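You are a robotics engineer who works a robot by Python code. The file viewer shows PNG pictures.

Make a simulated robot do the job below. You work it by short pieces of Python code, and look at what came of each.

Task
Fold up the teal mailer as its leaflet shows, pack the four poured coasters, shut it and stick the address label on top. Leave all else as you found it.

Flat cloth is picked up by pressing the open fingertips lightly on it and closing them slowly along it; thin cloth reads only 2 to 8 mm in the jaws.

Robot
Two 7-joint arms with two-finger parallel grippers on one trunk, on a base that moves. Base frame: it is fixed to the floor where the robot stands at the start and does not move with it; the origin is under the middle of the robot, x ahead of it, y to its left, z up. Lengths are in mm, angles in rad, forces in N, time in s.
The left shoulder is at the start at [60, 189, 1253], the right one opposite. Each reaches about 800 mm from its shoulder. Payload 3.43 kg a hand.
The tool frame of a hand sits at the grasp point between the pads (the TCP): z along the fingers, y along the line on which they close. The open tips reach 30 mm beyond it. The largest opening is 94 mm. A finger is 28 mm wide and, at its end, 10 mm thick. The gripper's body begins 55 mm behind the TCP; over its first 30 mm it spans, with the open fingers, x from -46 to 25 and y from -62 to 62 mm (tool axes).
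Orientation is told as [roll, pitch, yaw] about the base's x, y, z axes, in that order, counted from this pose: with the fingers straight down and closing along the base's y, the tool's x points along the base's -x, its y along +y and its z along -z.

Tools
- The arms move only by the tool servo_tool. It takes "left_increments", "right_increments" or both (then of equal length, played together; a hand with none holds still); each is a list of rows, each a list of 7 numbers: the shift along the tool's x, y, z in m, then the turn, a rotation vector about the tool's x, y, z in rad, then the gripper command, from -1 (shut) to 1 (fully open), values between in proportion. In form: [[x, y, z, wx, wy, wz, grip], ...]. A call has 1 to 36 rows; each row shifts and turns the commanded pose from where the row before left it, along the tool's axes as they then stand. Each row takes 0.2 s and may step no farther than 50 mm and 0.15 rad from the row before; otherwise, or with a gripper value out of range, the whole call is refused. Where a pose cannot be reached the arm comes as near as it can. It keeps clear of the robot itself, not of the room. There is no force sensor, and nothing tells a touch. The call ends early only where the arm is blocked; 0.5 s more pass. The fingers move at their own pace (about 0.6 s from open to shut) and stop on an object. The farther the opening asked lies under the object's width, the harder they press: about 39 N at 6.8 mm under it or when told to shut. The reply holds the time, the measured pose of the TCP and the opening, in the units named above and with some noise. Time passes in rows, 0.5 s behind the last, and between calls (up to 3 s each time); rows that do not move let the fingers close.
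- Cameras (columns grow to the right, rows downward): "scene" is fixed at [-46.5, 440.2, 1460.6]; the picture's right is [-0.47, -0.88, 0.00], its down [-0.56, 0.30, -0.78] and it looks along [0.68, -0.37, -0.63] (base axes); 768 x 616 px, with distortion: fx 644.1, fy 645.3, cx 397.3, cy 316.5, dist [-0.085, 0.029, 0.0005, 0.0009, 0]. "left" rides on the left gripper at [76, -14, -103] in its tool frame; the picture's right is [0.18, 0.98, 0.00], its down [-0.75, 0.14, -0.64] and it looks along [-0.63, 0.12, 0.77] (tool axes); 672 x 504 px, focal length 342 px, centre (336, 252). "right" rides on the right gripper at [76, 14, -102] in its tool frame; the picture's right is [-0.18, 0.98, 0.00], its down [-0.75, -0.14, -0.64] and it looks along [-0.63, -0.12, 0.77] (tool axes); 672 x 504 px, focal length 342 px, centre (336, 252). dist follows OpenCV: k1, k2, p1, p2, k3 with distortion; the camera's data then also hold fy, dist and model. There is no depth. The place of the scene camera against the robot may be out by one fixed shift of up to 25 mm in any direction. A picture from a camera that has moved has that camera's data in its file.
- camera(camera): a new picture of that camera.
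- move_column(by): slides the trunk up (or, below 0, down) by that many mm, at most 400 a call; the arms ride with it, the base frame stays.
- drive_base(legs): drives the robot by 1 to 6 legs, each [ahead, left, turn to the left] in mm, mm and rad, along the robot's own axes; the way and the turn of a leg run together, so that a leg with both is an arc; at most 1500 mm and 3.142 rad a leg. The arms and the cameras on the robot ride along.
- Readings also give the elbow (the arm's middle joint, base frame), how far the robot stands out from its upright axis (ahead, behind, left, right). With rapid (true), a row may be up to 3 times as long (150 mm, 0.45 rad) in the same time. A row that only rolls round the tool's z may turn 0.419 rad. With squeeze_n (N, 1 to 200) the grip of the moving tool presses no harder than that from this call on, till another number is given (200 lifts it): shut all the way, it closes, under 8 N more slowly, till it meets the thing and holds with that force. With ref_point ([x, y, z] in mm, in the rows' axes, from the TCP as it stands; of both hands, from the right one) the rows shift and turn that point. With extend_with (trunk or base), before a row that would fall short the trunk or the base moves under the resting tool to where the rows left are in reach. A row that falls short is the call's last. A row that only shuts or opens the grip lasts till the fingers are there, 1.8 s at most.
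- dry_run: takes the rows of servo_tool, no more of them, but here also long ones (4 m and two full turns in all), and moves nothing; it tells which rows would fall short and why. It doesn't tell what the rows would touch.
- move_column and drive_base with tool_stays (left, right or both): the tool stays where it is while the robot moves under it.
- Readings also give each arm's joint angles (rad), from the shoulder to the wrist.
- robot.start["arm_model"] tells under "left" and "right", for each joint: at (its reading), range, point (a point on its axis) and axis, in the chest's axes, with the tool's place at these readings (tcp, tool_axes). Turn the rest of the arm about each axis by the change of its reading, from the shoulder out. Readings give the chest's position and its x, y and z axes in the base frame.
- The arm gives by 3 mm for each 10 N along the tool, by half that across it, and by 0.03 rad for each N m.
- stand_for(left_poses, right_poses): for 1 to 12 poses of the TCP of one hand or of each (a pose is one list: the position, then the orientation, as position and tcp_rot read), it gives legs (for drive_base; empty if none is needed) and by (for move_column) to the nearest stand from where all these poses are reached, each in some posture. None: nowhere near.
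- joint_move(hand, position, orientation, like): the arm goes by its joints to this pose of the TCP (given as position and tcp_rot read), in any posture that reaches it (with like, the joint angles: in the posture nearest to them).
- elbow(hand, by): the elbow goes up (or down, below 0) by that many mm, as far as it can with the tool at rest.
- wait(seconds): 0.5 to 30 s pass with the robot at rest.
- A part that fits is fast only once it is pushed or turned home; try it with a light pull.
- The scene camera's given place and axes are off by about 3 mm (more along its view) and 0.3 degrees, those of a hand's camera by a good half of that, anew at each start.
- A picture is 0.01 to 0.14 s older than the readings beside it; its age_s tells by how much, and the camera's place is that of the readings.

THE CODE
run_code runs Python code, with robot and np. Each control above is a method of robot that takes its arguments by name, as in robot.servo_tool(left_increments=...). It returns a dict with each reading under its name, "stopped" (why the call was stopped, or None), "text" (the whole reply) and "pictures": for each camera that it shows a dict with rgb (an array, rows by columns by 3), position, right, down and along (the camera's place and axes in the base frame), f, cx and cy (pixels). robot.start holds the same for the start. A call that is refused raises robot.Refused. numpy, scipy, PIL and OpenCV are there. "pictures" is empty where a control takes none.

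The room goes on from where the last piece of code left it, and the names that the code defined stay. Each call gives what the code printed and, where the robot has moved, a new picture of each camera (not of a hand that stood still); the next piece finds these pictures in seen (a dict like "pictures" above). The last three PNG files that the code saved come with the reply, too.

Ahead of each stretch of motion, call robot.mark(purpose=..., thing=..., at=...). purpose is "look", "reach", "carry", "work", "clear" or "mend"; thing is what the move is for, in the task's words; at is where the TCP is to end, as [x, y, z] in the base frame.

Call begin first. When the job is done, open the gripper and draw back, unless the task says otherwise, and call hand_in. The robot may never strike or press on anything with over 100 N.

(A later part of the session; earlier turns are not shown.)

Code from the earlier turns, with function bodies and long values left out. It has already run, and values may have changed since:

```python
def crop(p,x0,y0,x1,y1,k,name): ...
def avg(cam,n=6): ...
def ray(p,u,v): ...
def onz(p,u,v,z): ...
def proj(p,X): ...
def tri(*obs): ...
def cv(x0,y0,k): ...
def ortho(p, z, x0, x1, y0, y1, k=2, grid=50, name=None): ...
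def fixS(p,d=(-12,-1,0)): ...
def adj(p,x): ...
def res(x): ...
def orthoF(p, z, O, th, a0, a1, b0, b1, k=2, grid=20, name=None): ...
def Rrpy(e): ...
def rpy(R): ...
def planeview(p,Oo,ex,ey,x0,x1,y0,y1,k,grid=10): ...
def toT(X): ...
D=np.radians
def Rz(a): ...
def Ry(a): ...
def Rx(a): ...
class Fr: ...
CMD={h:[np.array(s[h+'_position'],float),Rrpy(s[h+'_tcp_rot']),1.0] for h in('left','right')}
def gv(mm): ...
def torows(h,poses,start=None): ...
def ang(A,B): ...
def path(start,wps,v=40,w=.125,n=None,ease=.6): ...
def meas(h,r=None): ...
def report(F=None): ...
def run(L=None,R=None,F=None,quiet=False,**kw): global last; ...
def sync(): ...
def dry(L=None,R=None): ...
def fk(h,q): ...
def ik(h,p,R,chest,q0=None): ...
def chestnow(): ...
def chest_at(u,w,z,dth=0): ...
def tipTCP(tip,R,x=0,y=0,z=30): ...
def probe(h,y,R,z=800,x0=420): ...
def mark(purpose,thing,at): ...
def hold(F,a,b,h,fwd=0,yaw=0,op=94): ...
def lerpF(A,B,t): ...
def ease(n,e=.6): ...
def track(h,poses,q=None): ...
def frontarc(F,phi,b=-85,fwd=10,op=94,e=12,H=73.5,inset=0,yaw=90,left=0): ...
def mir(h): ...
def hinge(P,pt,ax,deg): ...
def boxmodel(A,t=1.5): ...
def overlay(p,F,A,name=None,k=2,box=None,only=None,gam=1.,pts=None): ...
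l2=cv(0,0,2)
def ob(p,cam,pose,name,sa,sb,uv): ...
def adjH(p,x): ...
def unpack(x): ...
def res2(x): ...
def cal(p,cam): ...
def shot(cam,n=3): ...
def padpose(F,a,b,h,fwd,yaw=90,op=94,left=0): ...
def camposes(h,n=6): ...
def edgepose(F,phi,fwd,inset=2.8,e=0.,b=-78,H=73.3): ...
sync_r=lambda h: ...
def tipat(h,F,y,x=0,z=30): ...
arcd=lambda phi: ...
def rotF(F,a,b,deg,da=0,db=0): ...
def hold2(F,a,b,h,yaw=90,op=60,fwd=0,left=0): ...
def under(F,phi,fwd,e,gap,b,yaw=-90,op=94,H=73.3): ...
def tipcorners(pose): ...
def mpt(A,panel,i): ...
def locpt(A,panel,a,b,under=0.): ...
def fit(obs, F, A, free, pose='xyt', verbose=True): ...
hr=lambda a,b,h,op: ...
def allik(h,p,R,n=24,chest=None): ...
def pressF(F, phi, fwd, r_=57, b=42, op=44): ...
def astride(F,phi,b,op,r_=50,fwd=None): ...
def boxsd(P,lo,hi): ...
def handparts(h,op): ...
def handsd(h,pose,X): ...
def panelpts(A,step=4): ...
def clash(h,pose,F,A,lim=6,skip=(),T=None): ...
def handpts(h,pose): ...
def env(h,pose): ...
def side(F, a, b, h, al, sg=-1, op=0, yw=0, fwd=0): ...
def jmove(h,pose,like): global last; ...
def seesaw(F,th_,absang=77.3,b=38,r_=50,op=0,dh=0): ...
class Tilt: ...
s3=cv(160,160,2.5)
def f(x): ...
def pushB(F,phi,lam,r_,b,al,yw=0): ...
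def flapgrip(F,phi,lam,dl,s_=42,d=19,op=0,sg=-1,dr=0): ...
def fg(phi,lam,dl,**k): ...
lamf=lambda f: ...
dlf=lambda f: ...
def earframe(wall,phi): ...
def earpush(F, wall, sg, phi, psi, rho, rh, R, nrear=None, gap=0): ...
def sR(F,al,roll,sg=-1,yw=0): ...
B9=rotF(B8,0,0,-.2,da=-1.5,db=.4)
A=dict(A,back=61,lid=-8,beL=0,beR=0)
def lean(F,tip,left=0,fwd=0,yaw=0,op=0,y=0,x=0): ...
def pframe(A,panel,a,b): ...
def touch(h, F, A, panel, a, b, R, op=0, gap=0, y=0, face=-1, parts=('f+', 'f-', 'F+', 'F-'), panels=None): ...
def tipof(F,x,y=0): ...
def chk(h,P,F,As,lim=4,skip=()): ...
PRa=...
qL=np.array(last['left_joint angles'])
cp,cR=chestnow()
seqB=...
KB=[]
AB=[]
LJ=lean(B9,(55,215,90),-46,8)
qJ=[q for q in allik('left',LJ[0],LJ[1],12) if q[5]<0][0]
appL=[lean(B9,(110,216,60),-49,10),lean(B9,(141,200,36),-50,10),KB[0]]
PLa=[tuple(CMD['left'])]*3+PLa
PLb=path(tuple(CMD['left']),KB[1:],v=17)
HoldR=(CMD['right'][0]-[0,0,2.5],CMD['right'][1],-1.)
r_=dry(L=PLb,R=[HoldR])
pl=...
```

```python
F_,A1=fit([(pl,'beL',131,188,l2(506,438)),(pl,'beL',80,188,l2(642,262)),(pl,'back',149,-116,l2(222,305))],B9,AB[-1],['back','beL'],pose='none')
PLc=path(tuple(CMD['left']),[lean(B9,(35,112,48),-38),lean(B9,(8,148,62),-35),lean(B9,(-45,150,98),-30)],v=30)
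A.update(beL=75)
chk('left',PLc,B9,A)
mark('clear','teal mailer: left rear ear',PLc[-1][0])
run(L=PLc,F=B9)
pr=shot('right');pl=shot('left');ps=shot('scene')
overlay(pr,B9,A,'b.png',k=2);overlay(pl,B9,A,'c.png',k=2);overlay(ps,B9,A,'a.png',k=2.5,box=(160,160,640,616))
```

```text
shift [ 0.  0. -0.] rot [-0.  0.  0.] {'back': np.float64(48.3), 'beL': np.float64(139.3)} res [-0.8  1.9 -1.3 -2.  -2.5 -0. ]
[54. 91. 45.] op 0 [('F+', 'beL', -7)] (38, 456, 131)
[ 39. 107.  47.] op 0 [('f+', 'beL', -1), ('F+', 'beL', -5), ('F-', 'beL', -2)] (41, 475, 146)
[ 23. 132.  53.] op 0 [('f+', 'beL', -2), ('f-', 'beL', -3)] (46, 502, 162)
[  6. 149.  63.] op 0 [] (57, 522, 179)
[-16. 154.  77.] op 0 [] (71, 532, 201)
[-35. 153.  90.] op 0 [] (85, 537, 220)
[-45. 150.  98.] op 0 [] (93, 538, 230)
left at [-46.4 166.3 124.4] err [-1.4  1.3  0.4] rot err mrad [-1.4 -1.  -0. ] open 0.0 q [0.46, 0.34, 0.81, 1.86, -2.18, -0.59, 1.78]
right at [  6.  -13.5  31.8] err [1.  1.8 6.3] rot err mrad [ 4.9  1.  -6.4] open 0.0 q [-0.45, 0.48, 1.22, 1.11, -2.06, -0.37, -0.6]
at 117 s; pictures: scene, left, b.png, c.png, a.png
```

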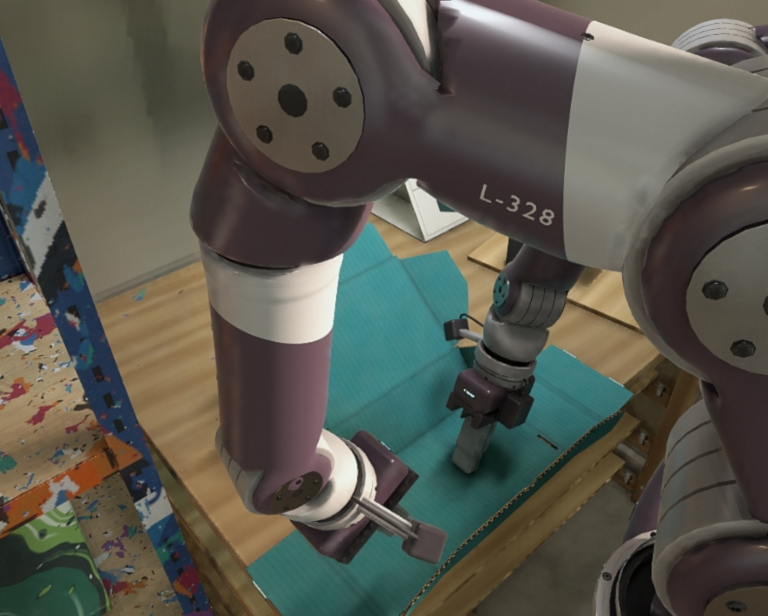

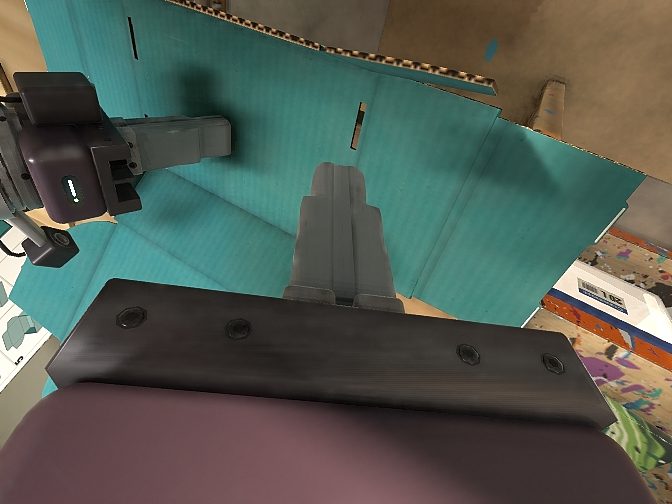

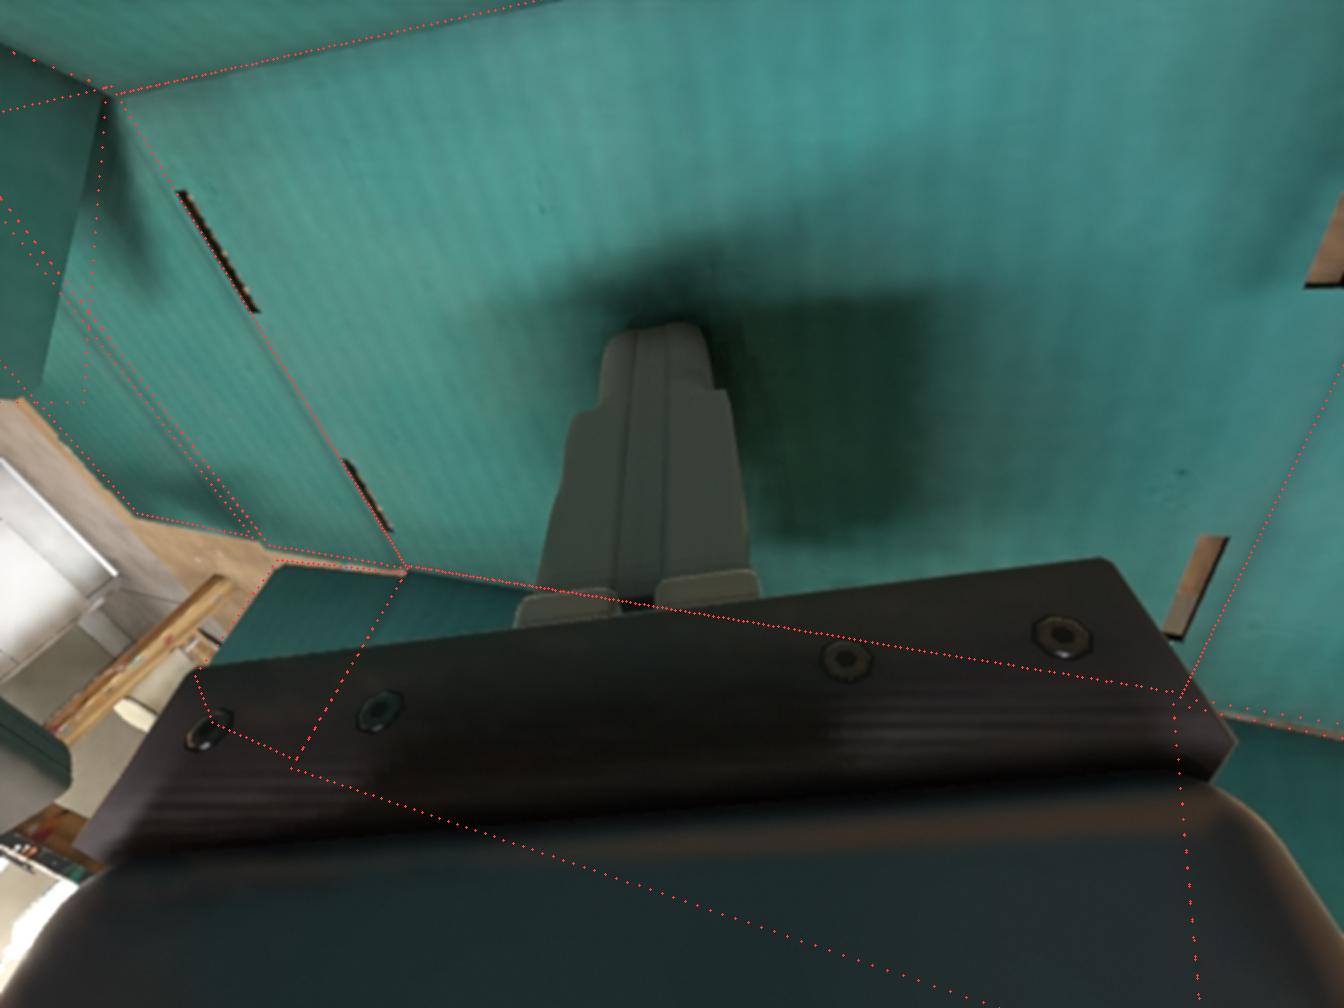

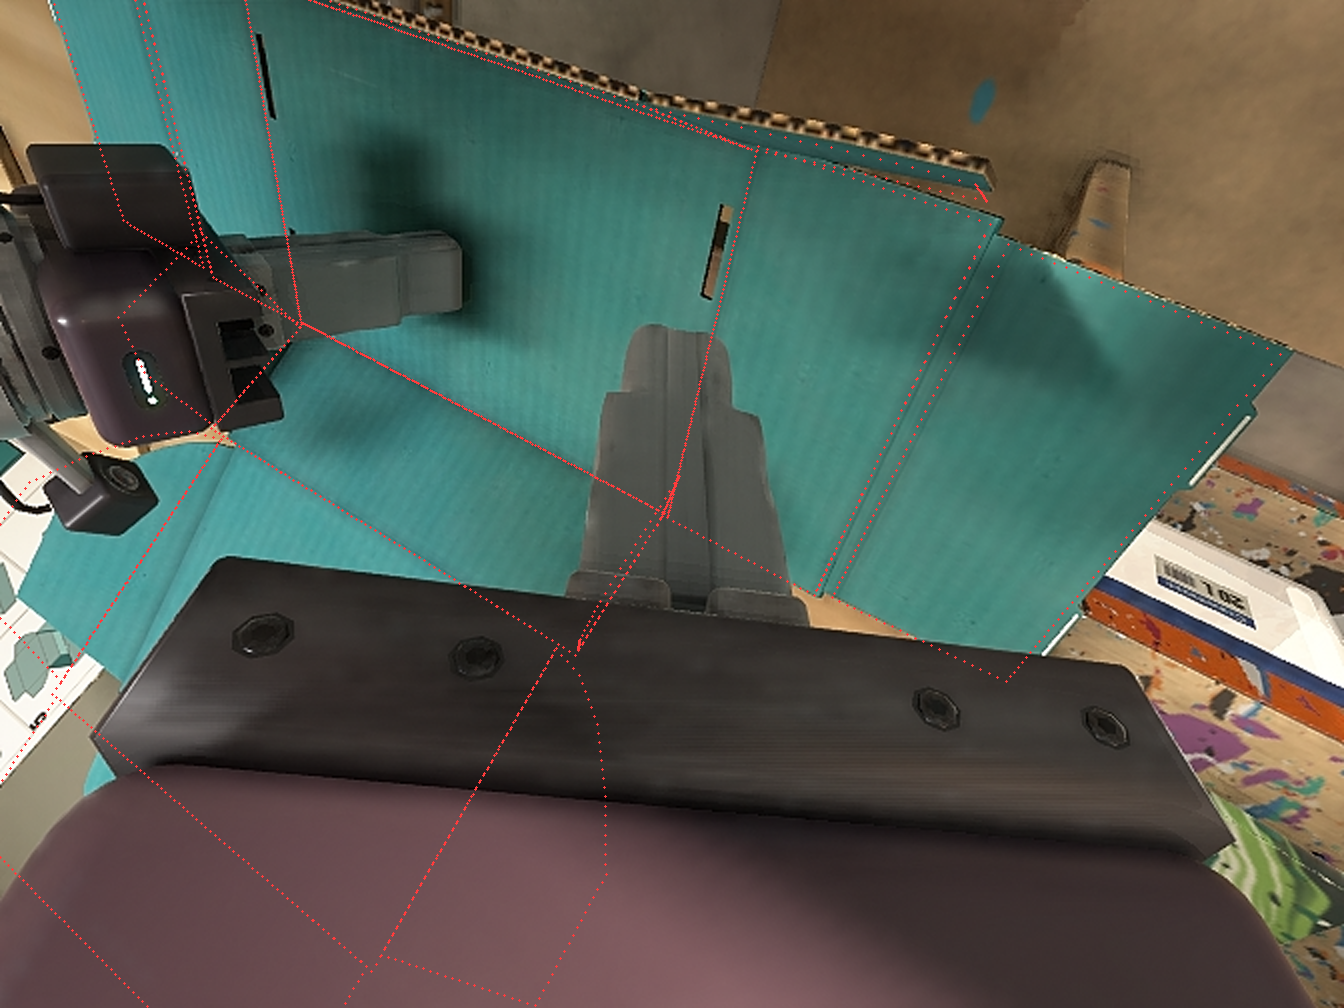

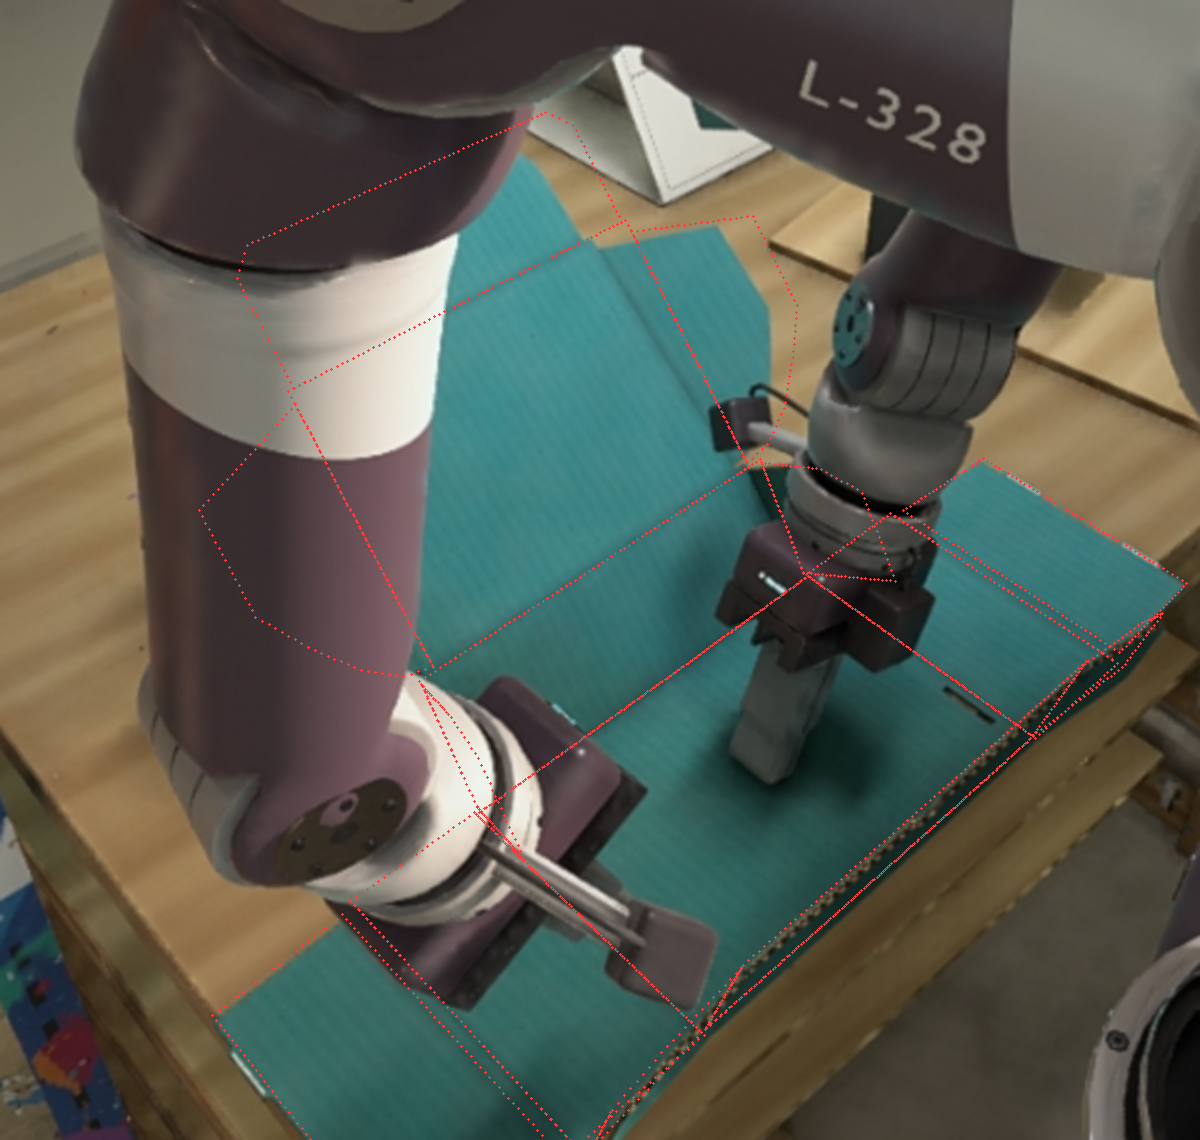

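```python
obs=[(ps,'lid',297,-107,s3(590,240)),(ps,'dustR',268,-171,s3(717,228)),(pl,'lid',149,-107,l2(238,447)),(pr,'beL',80,188,l2(37,398)),(pl,'feL',-147,116,l2(645,96)),(pl,'feL',-131,188,l2(990,165))]
F_,A1=fit(obs,B9,A,['back','lid','beL','front','feL'],pose='none')
```

```text
shift [ 0.  0. -0.] rot [-0.  0. -0.] {'back': np.float64(48.7), 'lid': np.float64(-11.4), 'beL': np.float64(76.7), 'front': np.float64(75.4), 'feL': np.float64(-6.8)} res [ 0.5  0.2 -0.6 -0.8  0.  -1.7 -0.2  0.4  0.2 -0.1 -3.6 -0.5]
at 117 s; pictures: none, as the robot has not moved
```

```python
A.update(back=49,lid=-11.4,beL=77,front=75.5,feL=-7)
seqF=[(75.5,-7,5,50,26,-30),(82,20,0,50,22,-30),(86,50,0,48,20,-30),(86,80,0,47,22,-30),(82,110,0,48,23,-30),(78,132,0,50,24,-30),(74,153,0,52,24,-30)]
KF=[];AF=[]
for phi,psi,gap,rho,rh,lf in seqF:
    A_={**A,'front':phi,'feL':psi};AF.append(A_);KF.append(touch('left',B9,A_,'feL',-76-rh,116+rho,B9.rot(0,0,lf),gap=gap))
chk('left',KF,B9,AF)
PLd=path(tuple(CMD['left']),[lean(B9,(-100,162,95),-30),lean(B9,(-124,168,62),-30),KF[0]],v=30);print();chk('left',PLd,B9,A)
PLe=path(KF[0],KF[1:],v=17)
dry(L=PLd+PLe);print(len(PLd),len(PLe))
print([min(d.min() for d in handsd('right',tuple(CMD['right']),handpts('left',x)).values()).round(0) for x in KF])
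```

```text
[-120.  162.   18.] op 0 [] (99, 575, 305)
[-79. 169.  24.] op 0 [('f-', 'feL', 2), ('F-', 'feL', 1)] (85, 567, 264)
[-51. 159.  24.] op 0 [('f-', 'feL', 1)] (19, 548, 236)
[-33. 135.  27.] op 0 [('f-', 'feL', 1)] (22, 519, 218)
[-31. 110.  32.] op 0 [('f-', 'feL', 1)] (27, 495, 217)
[-35.  93.  36.] op 0 [('f-', 'feL', 1)] (30, 480, 225)
[-48.  76.  36.] op 0 [('f+', 'feL', 3), ('f-', 'feL', 1)] (30, 469, 240)

[-59. 153.  98.] op 0 [] (92, 545, 244)
[-88. 159.  96.] op 0 [] (157, 562, 273)
[-111.  165.   88.] op 0 [] (99, 576, 296)
[-124.  168.   59.] op 0 [] (99, 584, 309)
[-123.  164.   31.] op 0 [] (99, 579, 307)
[-120.  162.   18.] op 0 [] (99, 575, 305)
every row is in reach
6 11
[np.float64(156.0), np.float64(151.0), np.float64(138.0), np.float64(115.0), np.float64(93.0), np.float64(78.0), np.float64(61.0)]
at 117 s; pictures: scene
```

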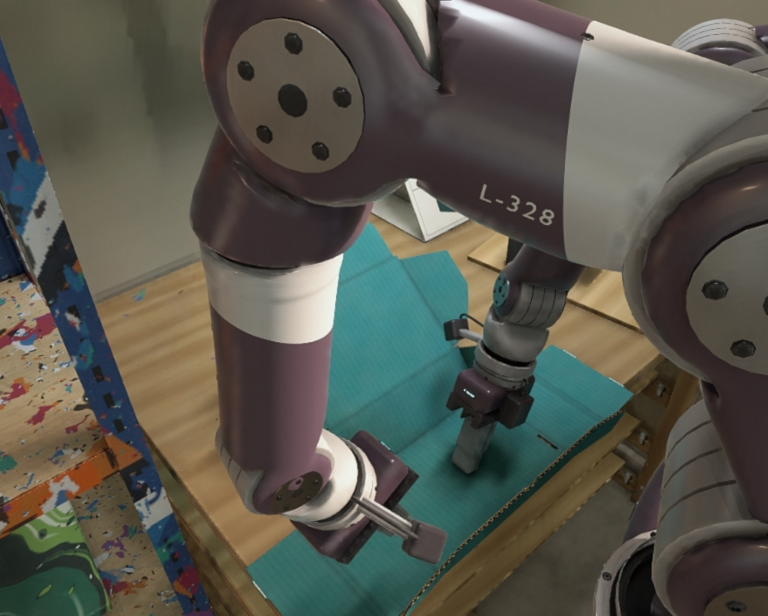

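```python
mark('work','teal mailer: fold left front ear in',KF[-1][0])
run(L=PLd+PLe,F=B9)
pr=shot('right');pl=shot('left');ps=shot('scene')
overlay(pr,B9,AF[-1],'b.png',k=2);overlay(pl,B9,AF[-1],'c.png',k=2);overlay(ps,B9,AF[-1],'a.png',k=2.5,box=(160,160,640,616))
```

```text
left at [-48.1  92.3  61.7] err [-0.6  1.   0.2] rot err mrad [ 0.6 -1.   1. ] open 0.0 q [0.2, 0.41, 1.04, 1.7, -1.74, -0.52, 1.56]
right at [  6.  -13.7  31.8] err [1.  1.5 6.3] rot err mrad [ 4.9 -1.  -6.4] open 0.0 q [-0.45, 0.48, 1.21, 1.12, -2.06, -0.37, -0.59]
at 120 s; pictures: scene, left, b.png, c.png, a.png
```

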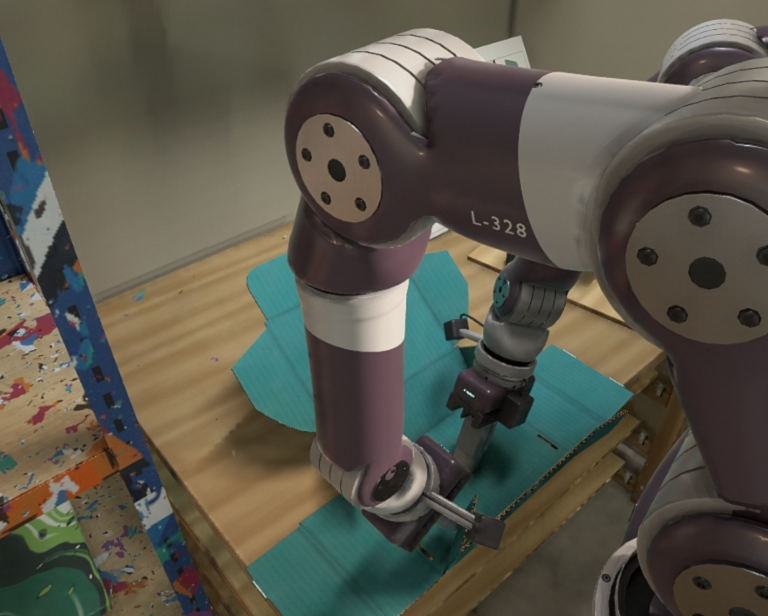

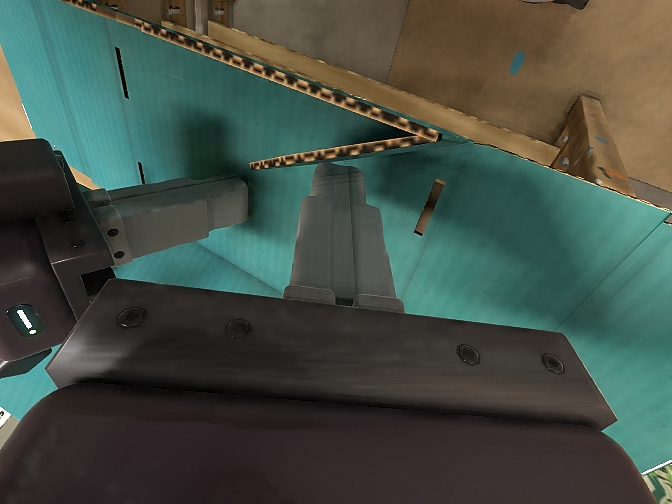

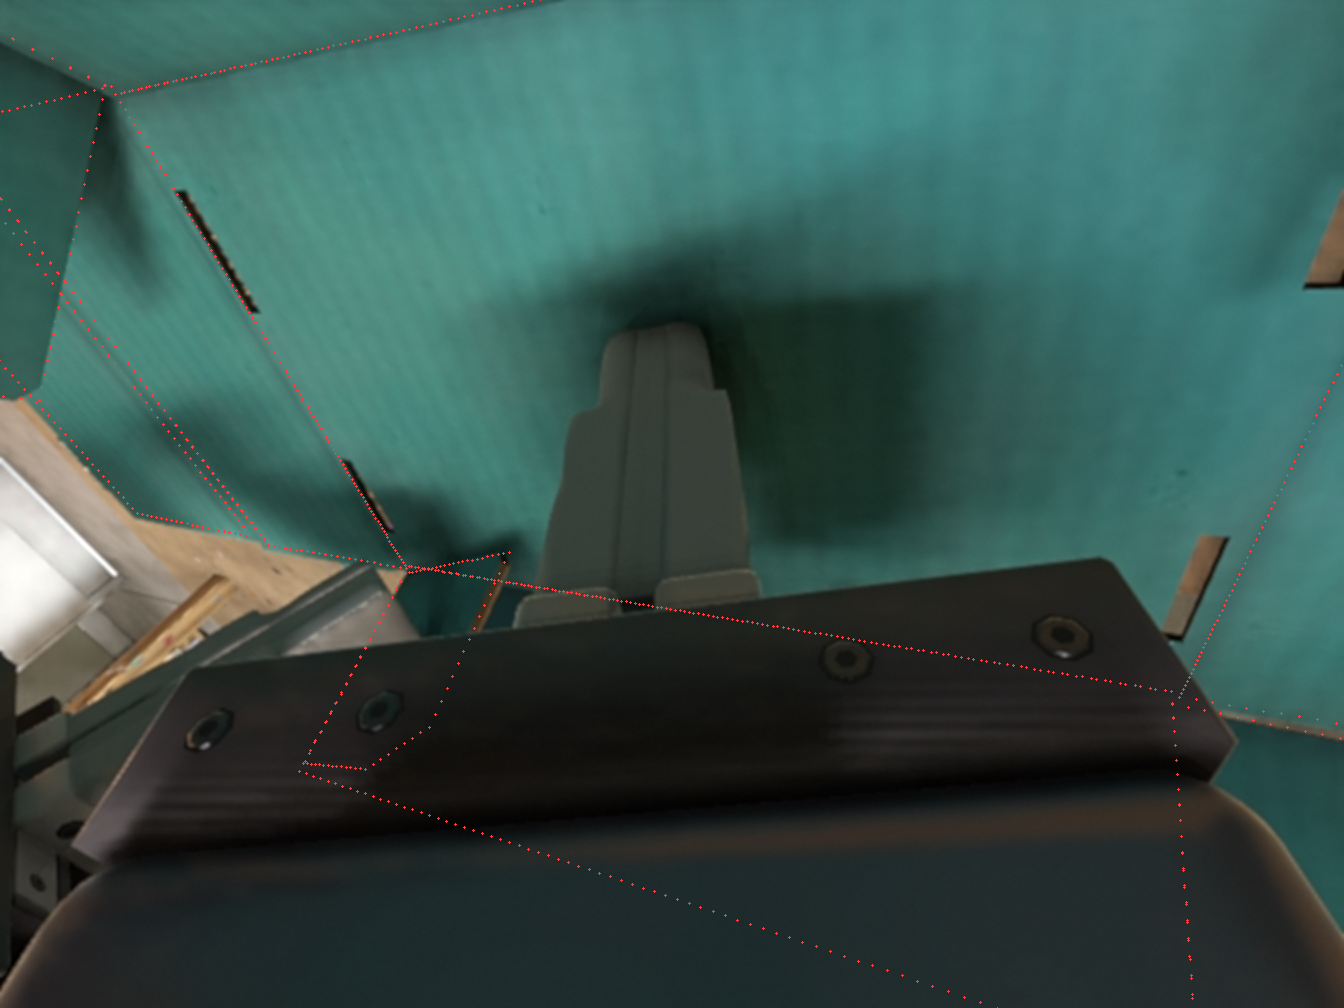

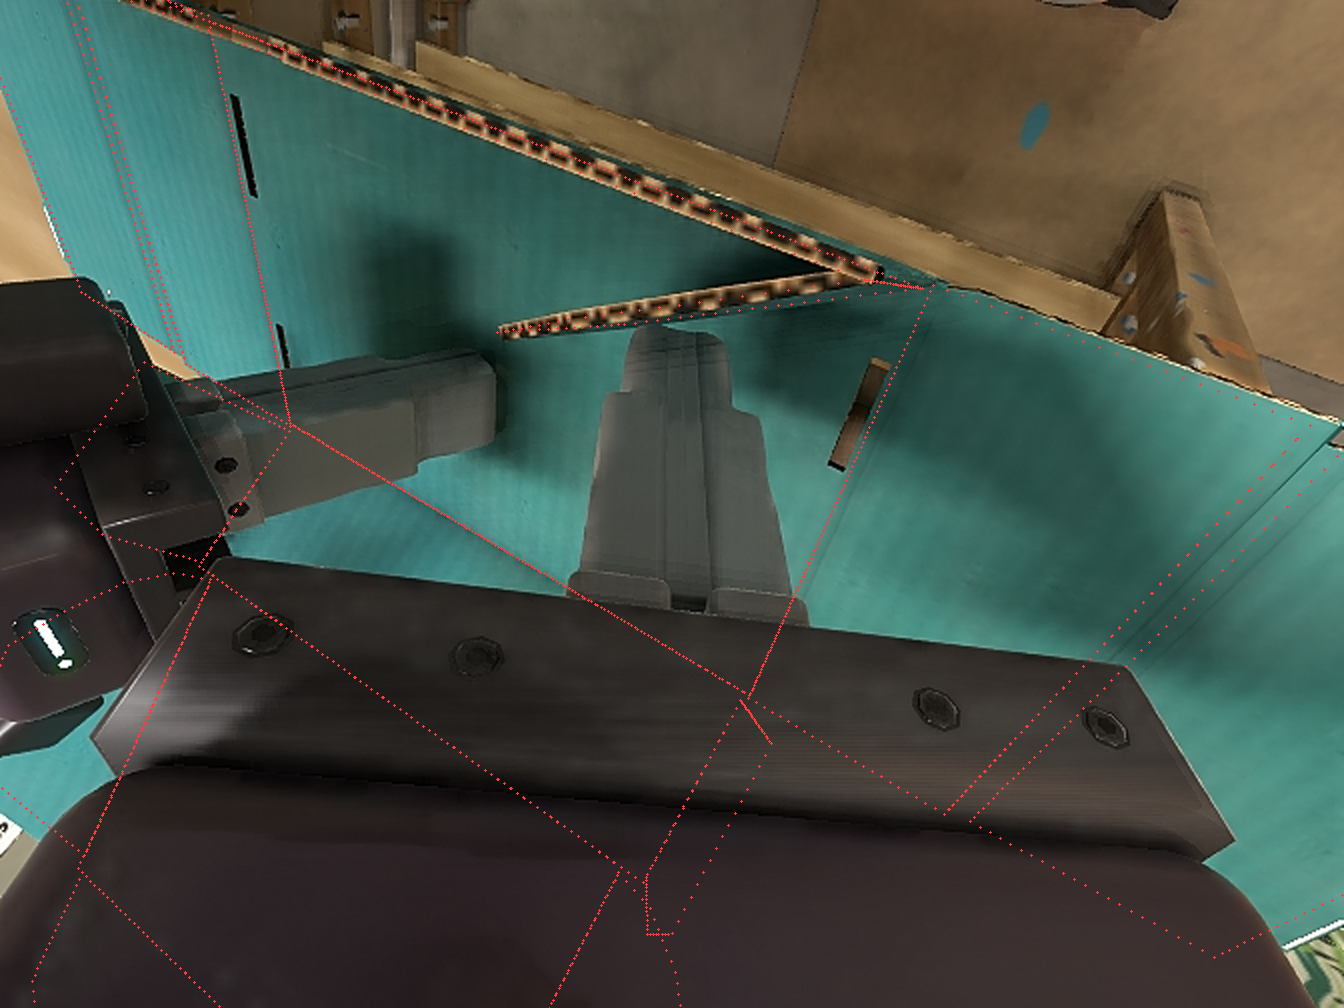

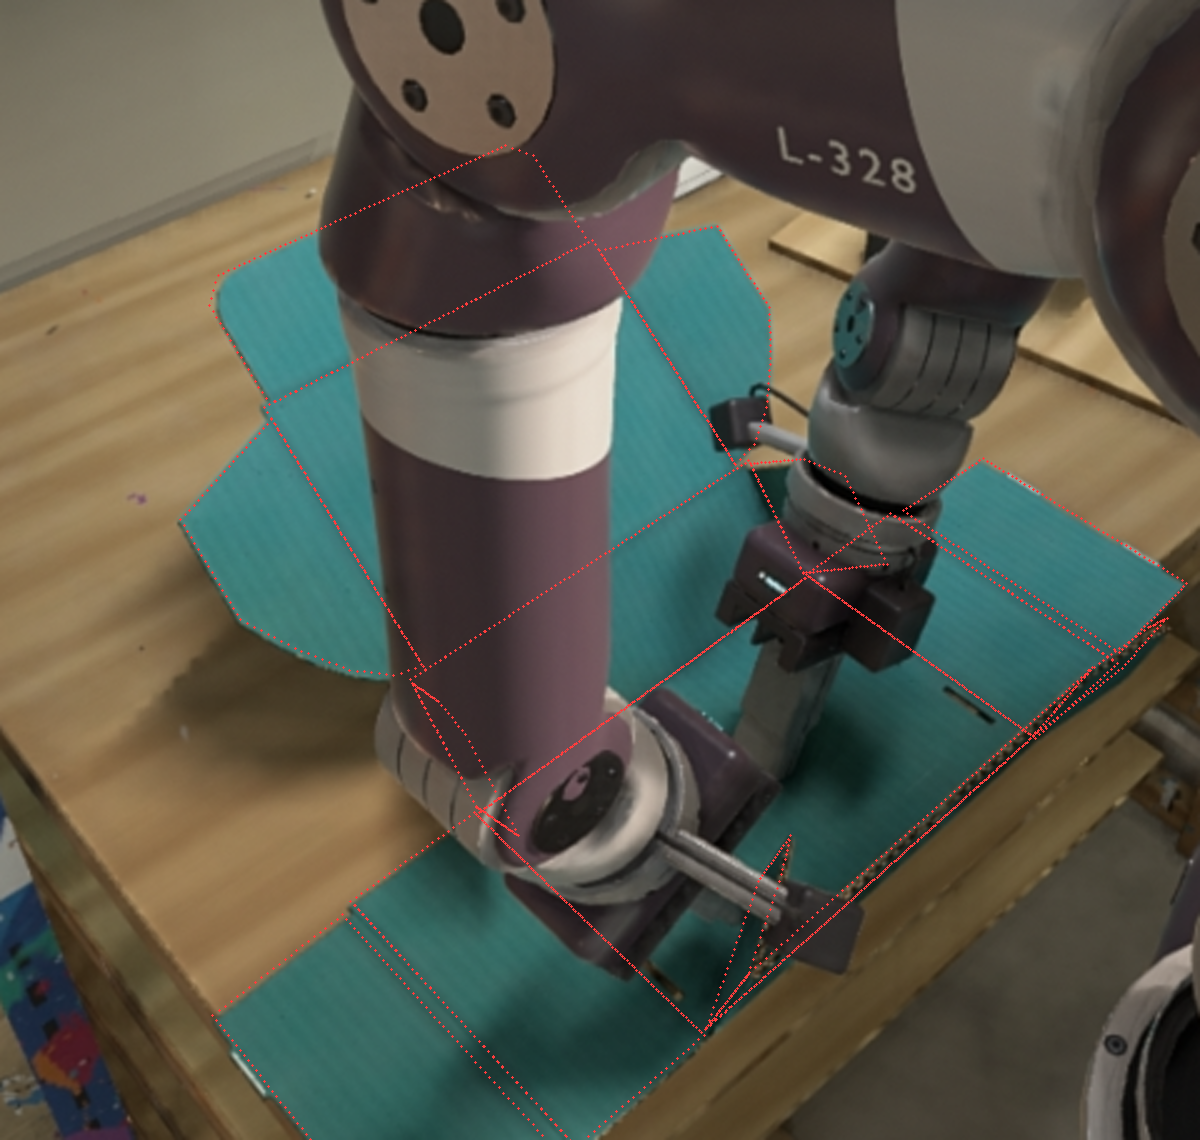

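```python
A.update(feL=90,front=75)
def wallpt(phi,r,n): return np.array([76+r*np.cos(D(phi))-n*np.sin(D(phi)),1.2+r*np.sin(D(phi))+n*np.cos(D(phi))])
Rp=B9.rot(0,15,0);zp=(B9.R.T@Rp)[:,2]
def pinchL(phi,b,op,dep=14,r=33,n=51):
    a,h=wallpt(phi,r,n);return (tipTCP(B9.p(np.array([a,b,h])+zp*dep),Rp),Rp,gv(op))
Lp0=pinchL(49,123,42)
up=lambda x,d:(x[0]+[0,0,d],x[1],x[2])
PLf=[tuple(CMD['left'])]*6+path(tuple(CMD['left']),[lean(B9,(-31,104,36),-30),lean(B9,(-24,138,50),-28,4),lean(B9,(-5,140,100),-16,14,op=20),lean(B9,(42,125,104),-3,15,op=42),lean(B9,(55,123,75),0,15,op=42),Lp0],v=30)
chk('left',PLf[5:],B9,A)
print(track('left',PLf[5:]).round(2))
dry(L=PLf);
print([min(d.min() for d in handsd('right',tuple(CMD['right']),handpts('left',x)).values()).round(0) for x in PLf[5:]])
```

```text
[-48.  76.  36.] op 0 [('F+', 'feL', -2)] (30, 469, 240)
[-40.  86.  36.] op 0 [('F+', 'feL', -7)] (30, 475, 230)
[-30. 108.  36.] op 0 [('f+', 'feL', -5), ('f-', 'feL', -5), ('F-', 'feL', -5)] (31, 492, 219)
[-24. 137.  48.] op 0 [] (42, 519, 226)
[-19. 140.  72.] op 8 [] (64, 516, 236)
[ -9. 140.  97.] op 17 [] (88, 509, 236)
[ 11. 135. 102.] op 28 [] (94, 494, 227)
[ 40. 125. 104.] op 41 [] (98, 468, 214)
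[ 53. 123.  81.] op 42 [] (77, 452, 206)
[ 60. 123.  58.] op 42 [] (54, 445, 200)
[ 63. 123.  46.] op 42 [] (42, 444, 198)
[[ 0.2  0.4  1.   1.7 -1.7 -0.5  1.6  0. ]
 [ 0.2  0.5  1.   1.7 -1.8 -0.5  1.6  0. ]
 [ 0.3  0.5  0.9  1.7 -1.9 -0.5  1.7  0. ]
 [ 0.4  0.4  0.9  1.7 -1.9 -0.5  1.6  0. ]
 [ 0.3  0.2  1.   1.8 -1.8 -0.4  1.6  0. ]
 [ 0.2  0.1  1.1  1.8 -1.7 -0.3  1.5  0. ]
 [ 0.1  0.   1.1  1.8 -1.6 -0.2  1.6  0. ]
 [-0.   0.2  0.9  1.8 -1.6 -0.1  1.7  0. ]
 [-0.1  0.3  0.9  1.7 -1.6  0.   1.7  0. ]
 [-0.1  0.3  1.   1.6 -1.6  0.   1.7  0. ]
 [-0.1  0.3  1.1  1.5 -1.6  0.   1.7  0. ]]
every row is in reach
[np.float64(61.0), np.float64(71.0), np.float64(92.0), np.float64(118.0), np.float64(110.0), np.float64(103.0), np.float64(93.0), np.float64(77.0), np.float64(65.0), np.float64(57.0), np.float64(54.0)]
at 120 s; pictures: scene
```

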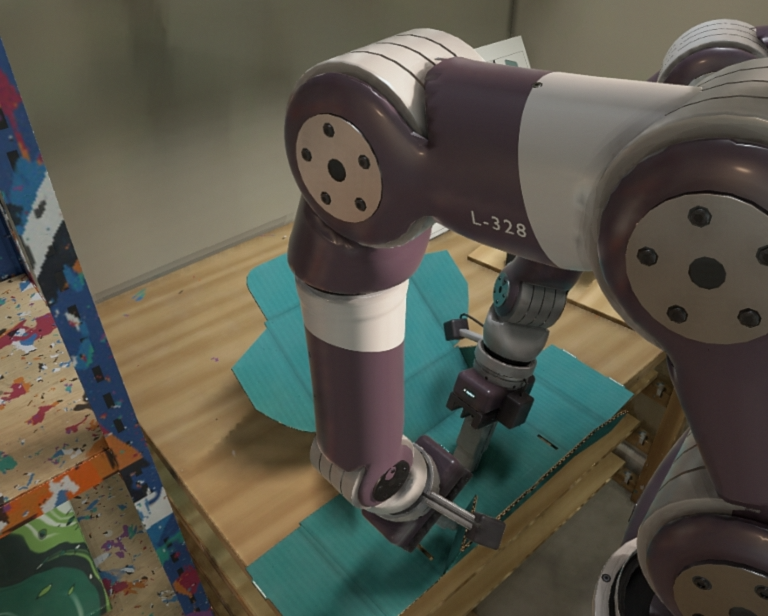

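```python
Rp=B9.rot(0,20,0);zp=(B9.R.T@Rp)[:,2]
def pinchL(phi,b,op,dep=14,r=33,n=48):
    a,h=wallpt(phi,r,n);return (tipTCP(B9.p(np.array([a,b,h])+zp*dep),Rp),Rp,gv(op))
Lp0=pinchL(49,123,42)
PLf=[tuple(CMD['left'])]*4+path(tuple(CMD['left']),[lean(B9,(-31,104,36),-30),lean(B9,(-24,138,50),-28,4),lean(B9,(-5,140,100),-16,17,op=20),lean(B9,(40,125,105),-3,20,op=42),lean(B9,(55,123,76),0,20,op=42),Lp0],v=30)
chk('left',PLf[7:],B9,A)
fin=pinchL(91,115.5,2,dep=28);chk('left',[pinchL(91,115.5,2),fin],B9,{**A,'back':91,'lid':-2,'beL':90},lim=10)
r_=dry(L=PLf+[pinchL(p_,115.5,2) for p_ in (49,60,70,80,91)]+[fin])
if 'every row' in r_['text']:
    mark('reach','teal mailer: left rear ear, to hold the back wall upright',Lp0[0])
    run(L=PLf,F=B9)
    pr=shot('right');pl=shot('left');ps=shot('scene')
    overlay(pl,B9,A,'c.png',k=2);overlay(ps,B9,A,'a.png',k=2.5,box=(160,160,640,616))
```

```text
[-18. 140.  73.] op 9 [] (65, 516, 238)
[ -9. 140.  97.] op 17 [] (87, 510, 239)
[  9. 135. 103.] op 28 [] (93, 495, 234)
[ 38. 125. 105.] op 41 [] (98, 470, 223)
[ 53. 123.  80.] op 42 [] (75, 453, 212)
[ 62. 123.  57.] op 42 [] (51, 446, 205)
[ 66. 123.  44.] op 42 [] (39, 444, 202)
[ 32. 115.  20.] op 2 [('f+', 'beL', 0), ('f-', 'beL', 1), ('F+', 'beL', 0), ('F-', 'beL', 2)] (15, 442, 235)
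[ 37. 115.   7.] op 2 [('f+', 'floor', 2), ('f-', 'floor', 2), ('palm', 'feL', 7), ('f+', 'beL', 0), ('f-', 'beL', 1), ('F+', 'beL', 0), ('F-', 'beL', 1), ('f+', 'outL', 1), ('f-', 'outL', 4)] (2, 440, 231)
every row is in reach
left at [ 56.  123.   74.3] err [ 0.  -0.   1.7] rot err mrad [-5.6  0.1  0.9] open 41.7 q [-0.06, 0.02, 1.52, 1.25, -1.29, 0.03, 1.38]
right at [  6.9 -13.5  31.5] err [1.9 1.7 6. ] rot err mrad [ 4.9 -2.  -4.4] open 0.0 q [-0.45, 0.47, 1.21, 1.13, -2.07, -0.37, -0.58]
at 124 s; pictures: scene, left, c.png, a.png
```

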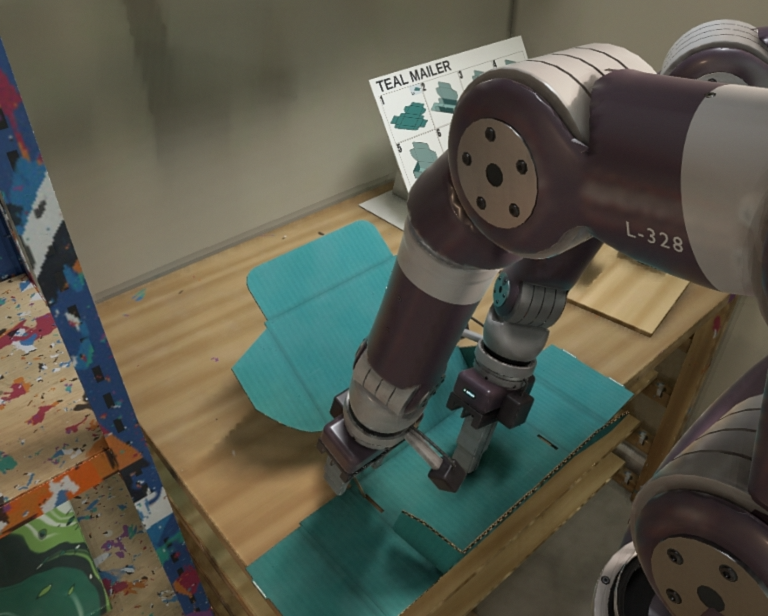

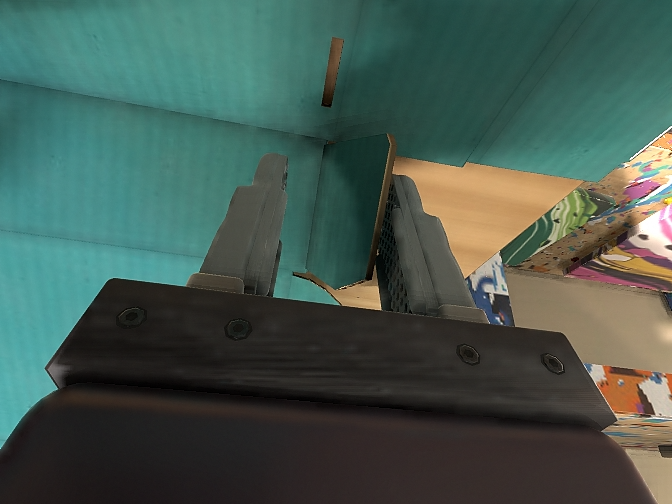

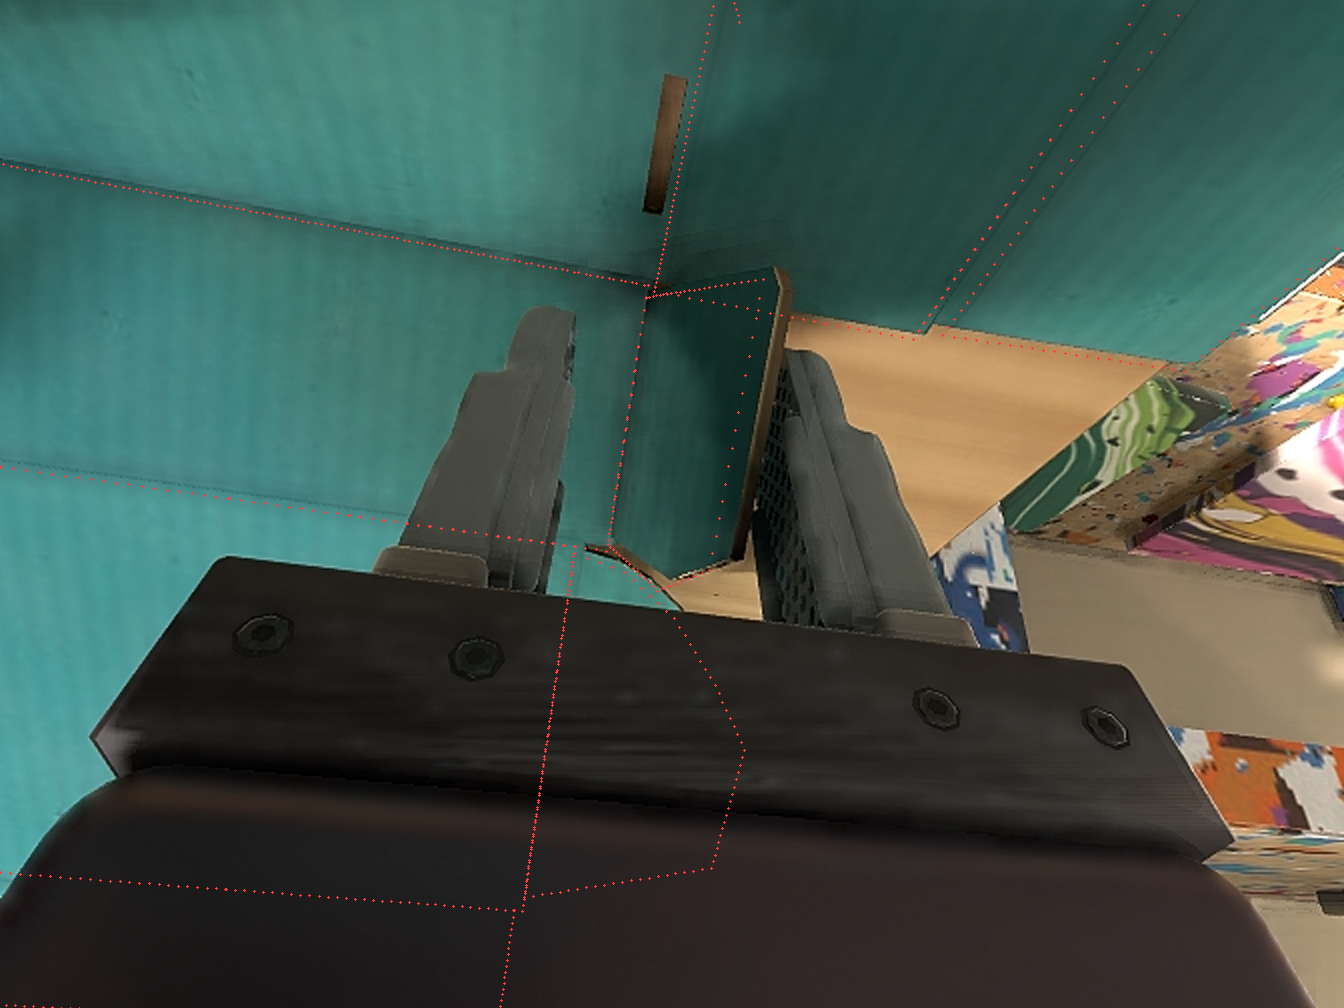

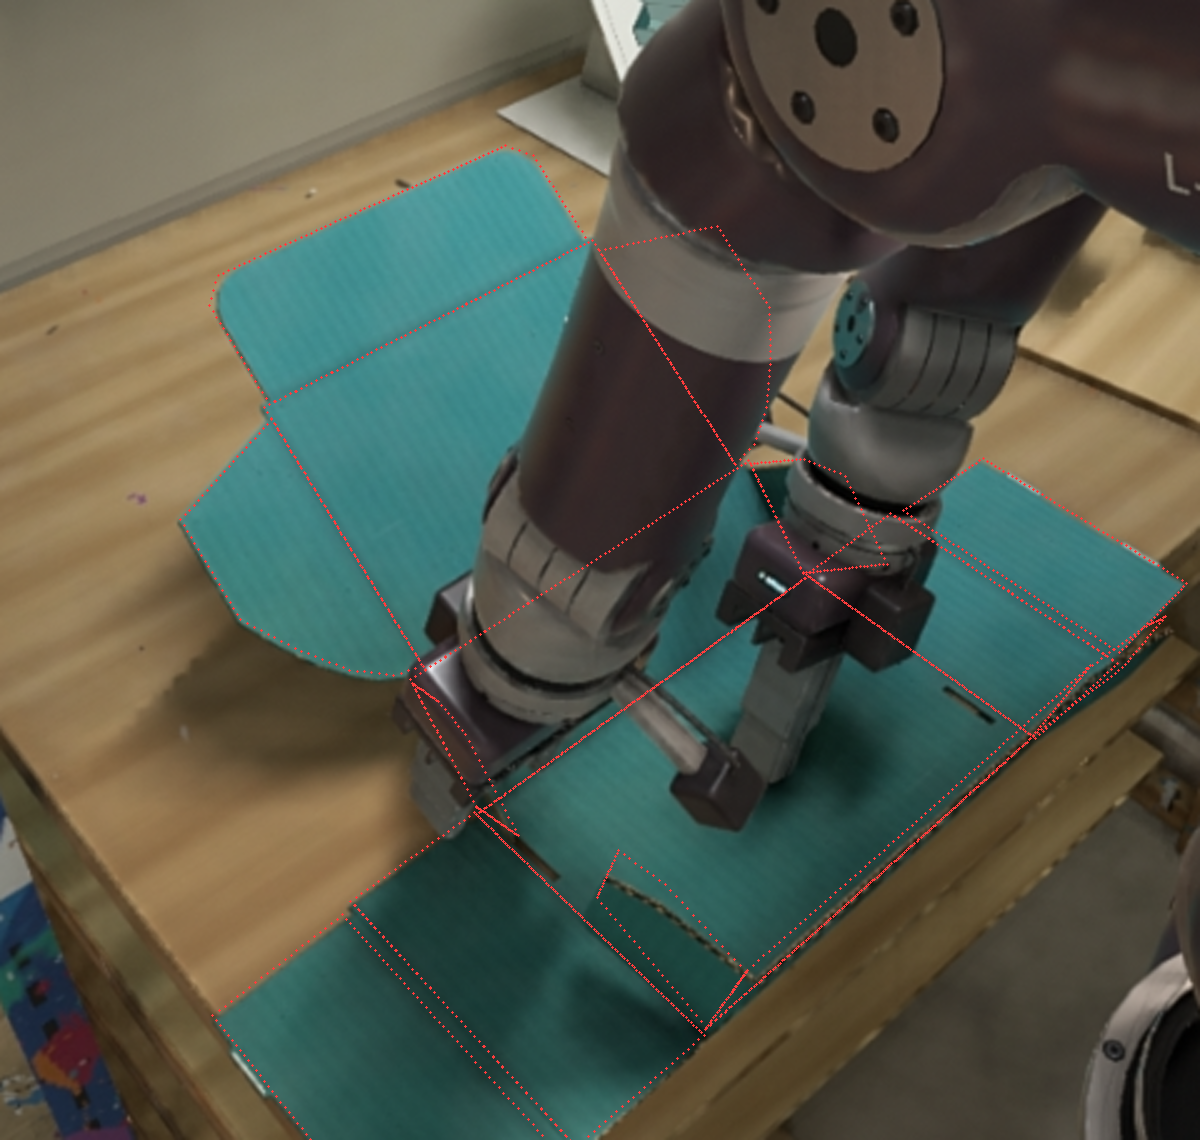

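```python
obs=[(ps,'feL',-131,188,s3(607,878)),(ps,'feL',-144,163,s3(668,912)),(ps,'feL',-147,116,s3(750,977)),(ps,'feR',-131,-188,s3(1172,630))]
F_,A1=fit(obs,B9,A,['front','feL'],pose='none')
A.update(front=A1['front'],feL=A1['feL'],beL=75)
def pinchL(phi,b,op,dep=14,r=30,n=55):
    a,h=wallpt(phi,r,n);return (tipTCP(B9.p(np.array([a,b,h])+zp*dep),Rp),Rp,gv(op))
g1=pinchL(49,115.5,7)
mark('work','teal mailer: pinch left rear ear',g1[0])
run(L=path(tuple(CMD['left']),[g1],n=3),F=B9,quiet=True)
run(L=[(g1[0],g1[1],-1.)],F=B9,squeeze_n=5)
pl=shot('left');overlay(pl,B9,{**A,'beL':90},'c.png',k=2);
```

```text
shift [ 0.  0. -0.] rot [ 0. -0. -0.] {'front': np.float64(69.2), 'feL': np.float64(78.2)} res [-0.1 -0.1 -2.  -1.2  3.2  3.7  0.4 -2. ]
left at [ 48.  116.3  74.9] err [-0.7  0.8 -0.1] rot err mrad [-3.8  0.1  3.6] open 6.5 q [-0.1, -0.03, 1.55, 1.26, -1.27, 0.04, 1.39]
right at [  6.9 -13.5  31.5] err [1.9 1.7 6. ] rot err mrad [ 4.9 -2.  -4.4] open 0.0 q [-0.45, 0.47, 1.21, 1.13, -2.07, -0.37, -0.58]
at 125 s; pictures: scene, left, c.png
```

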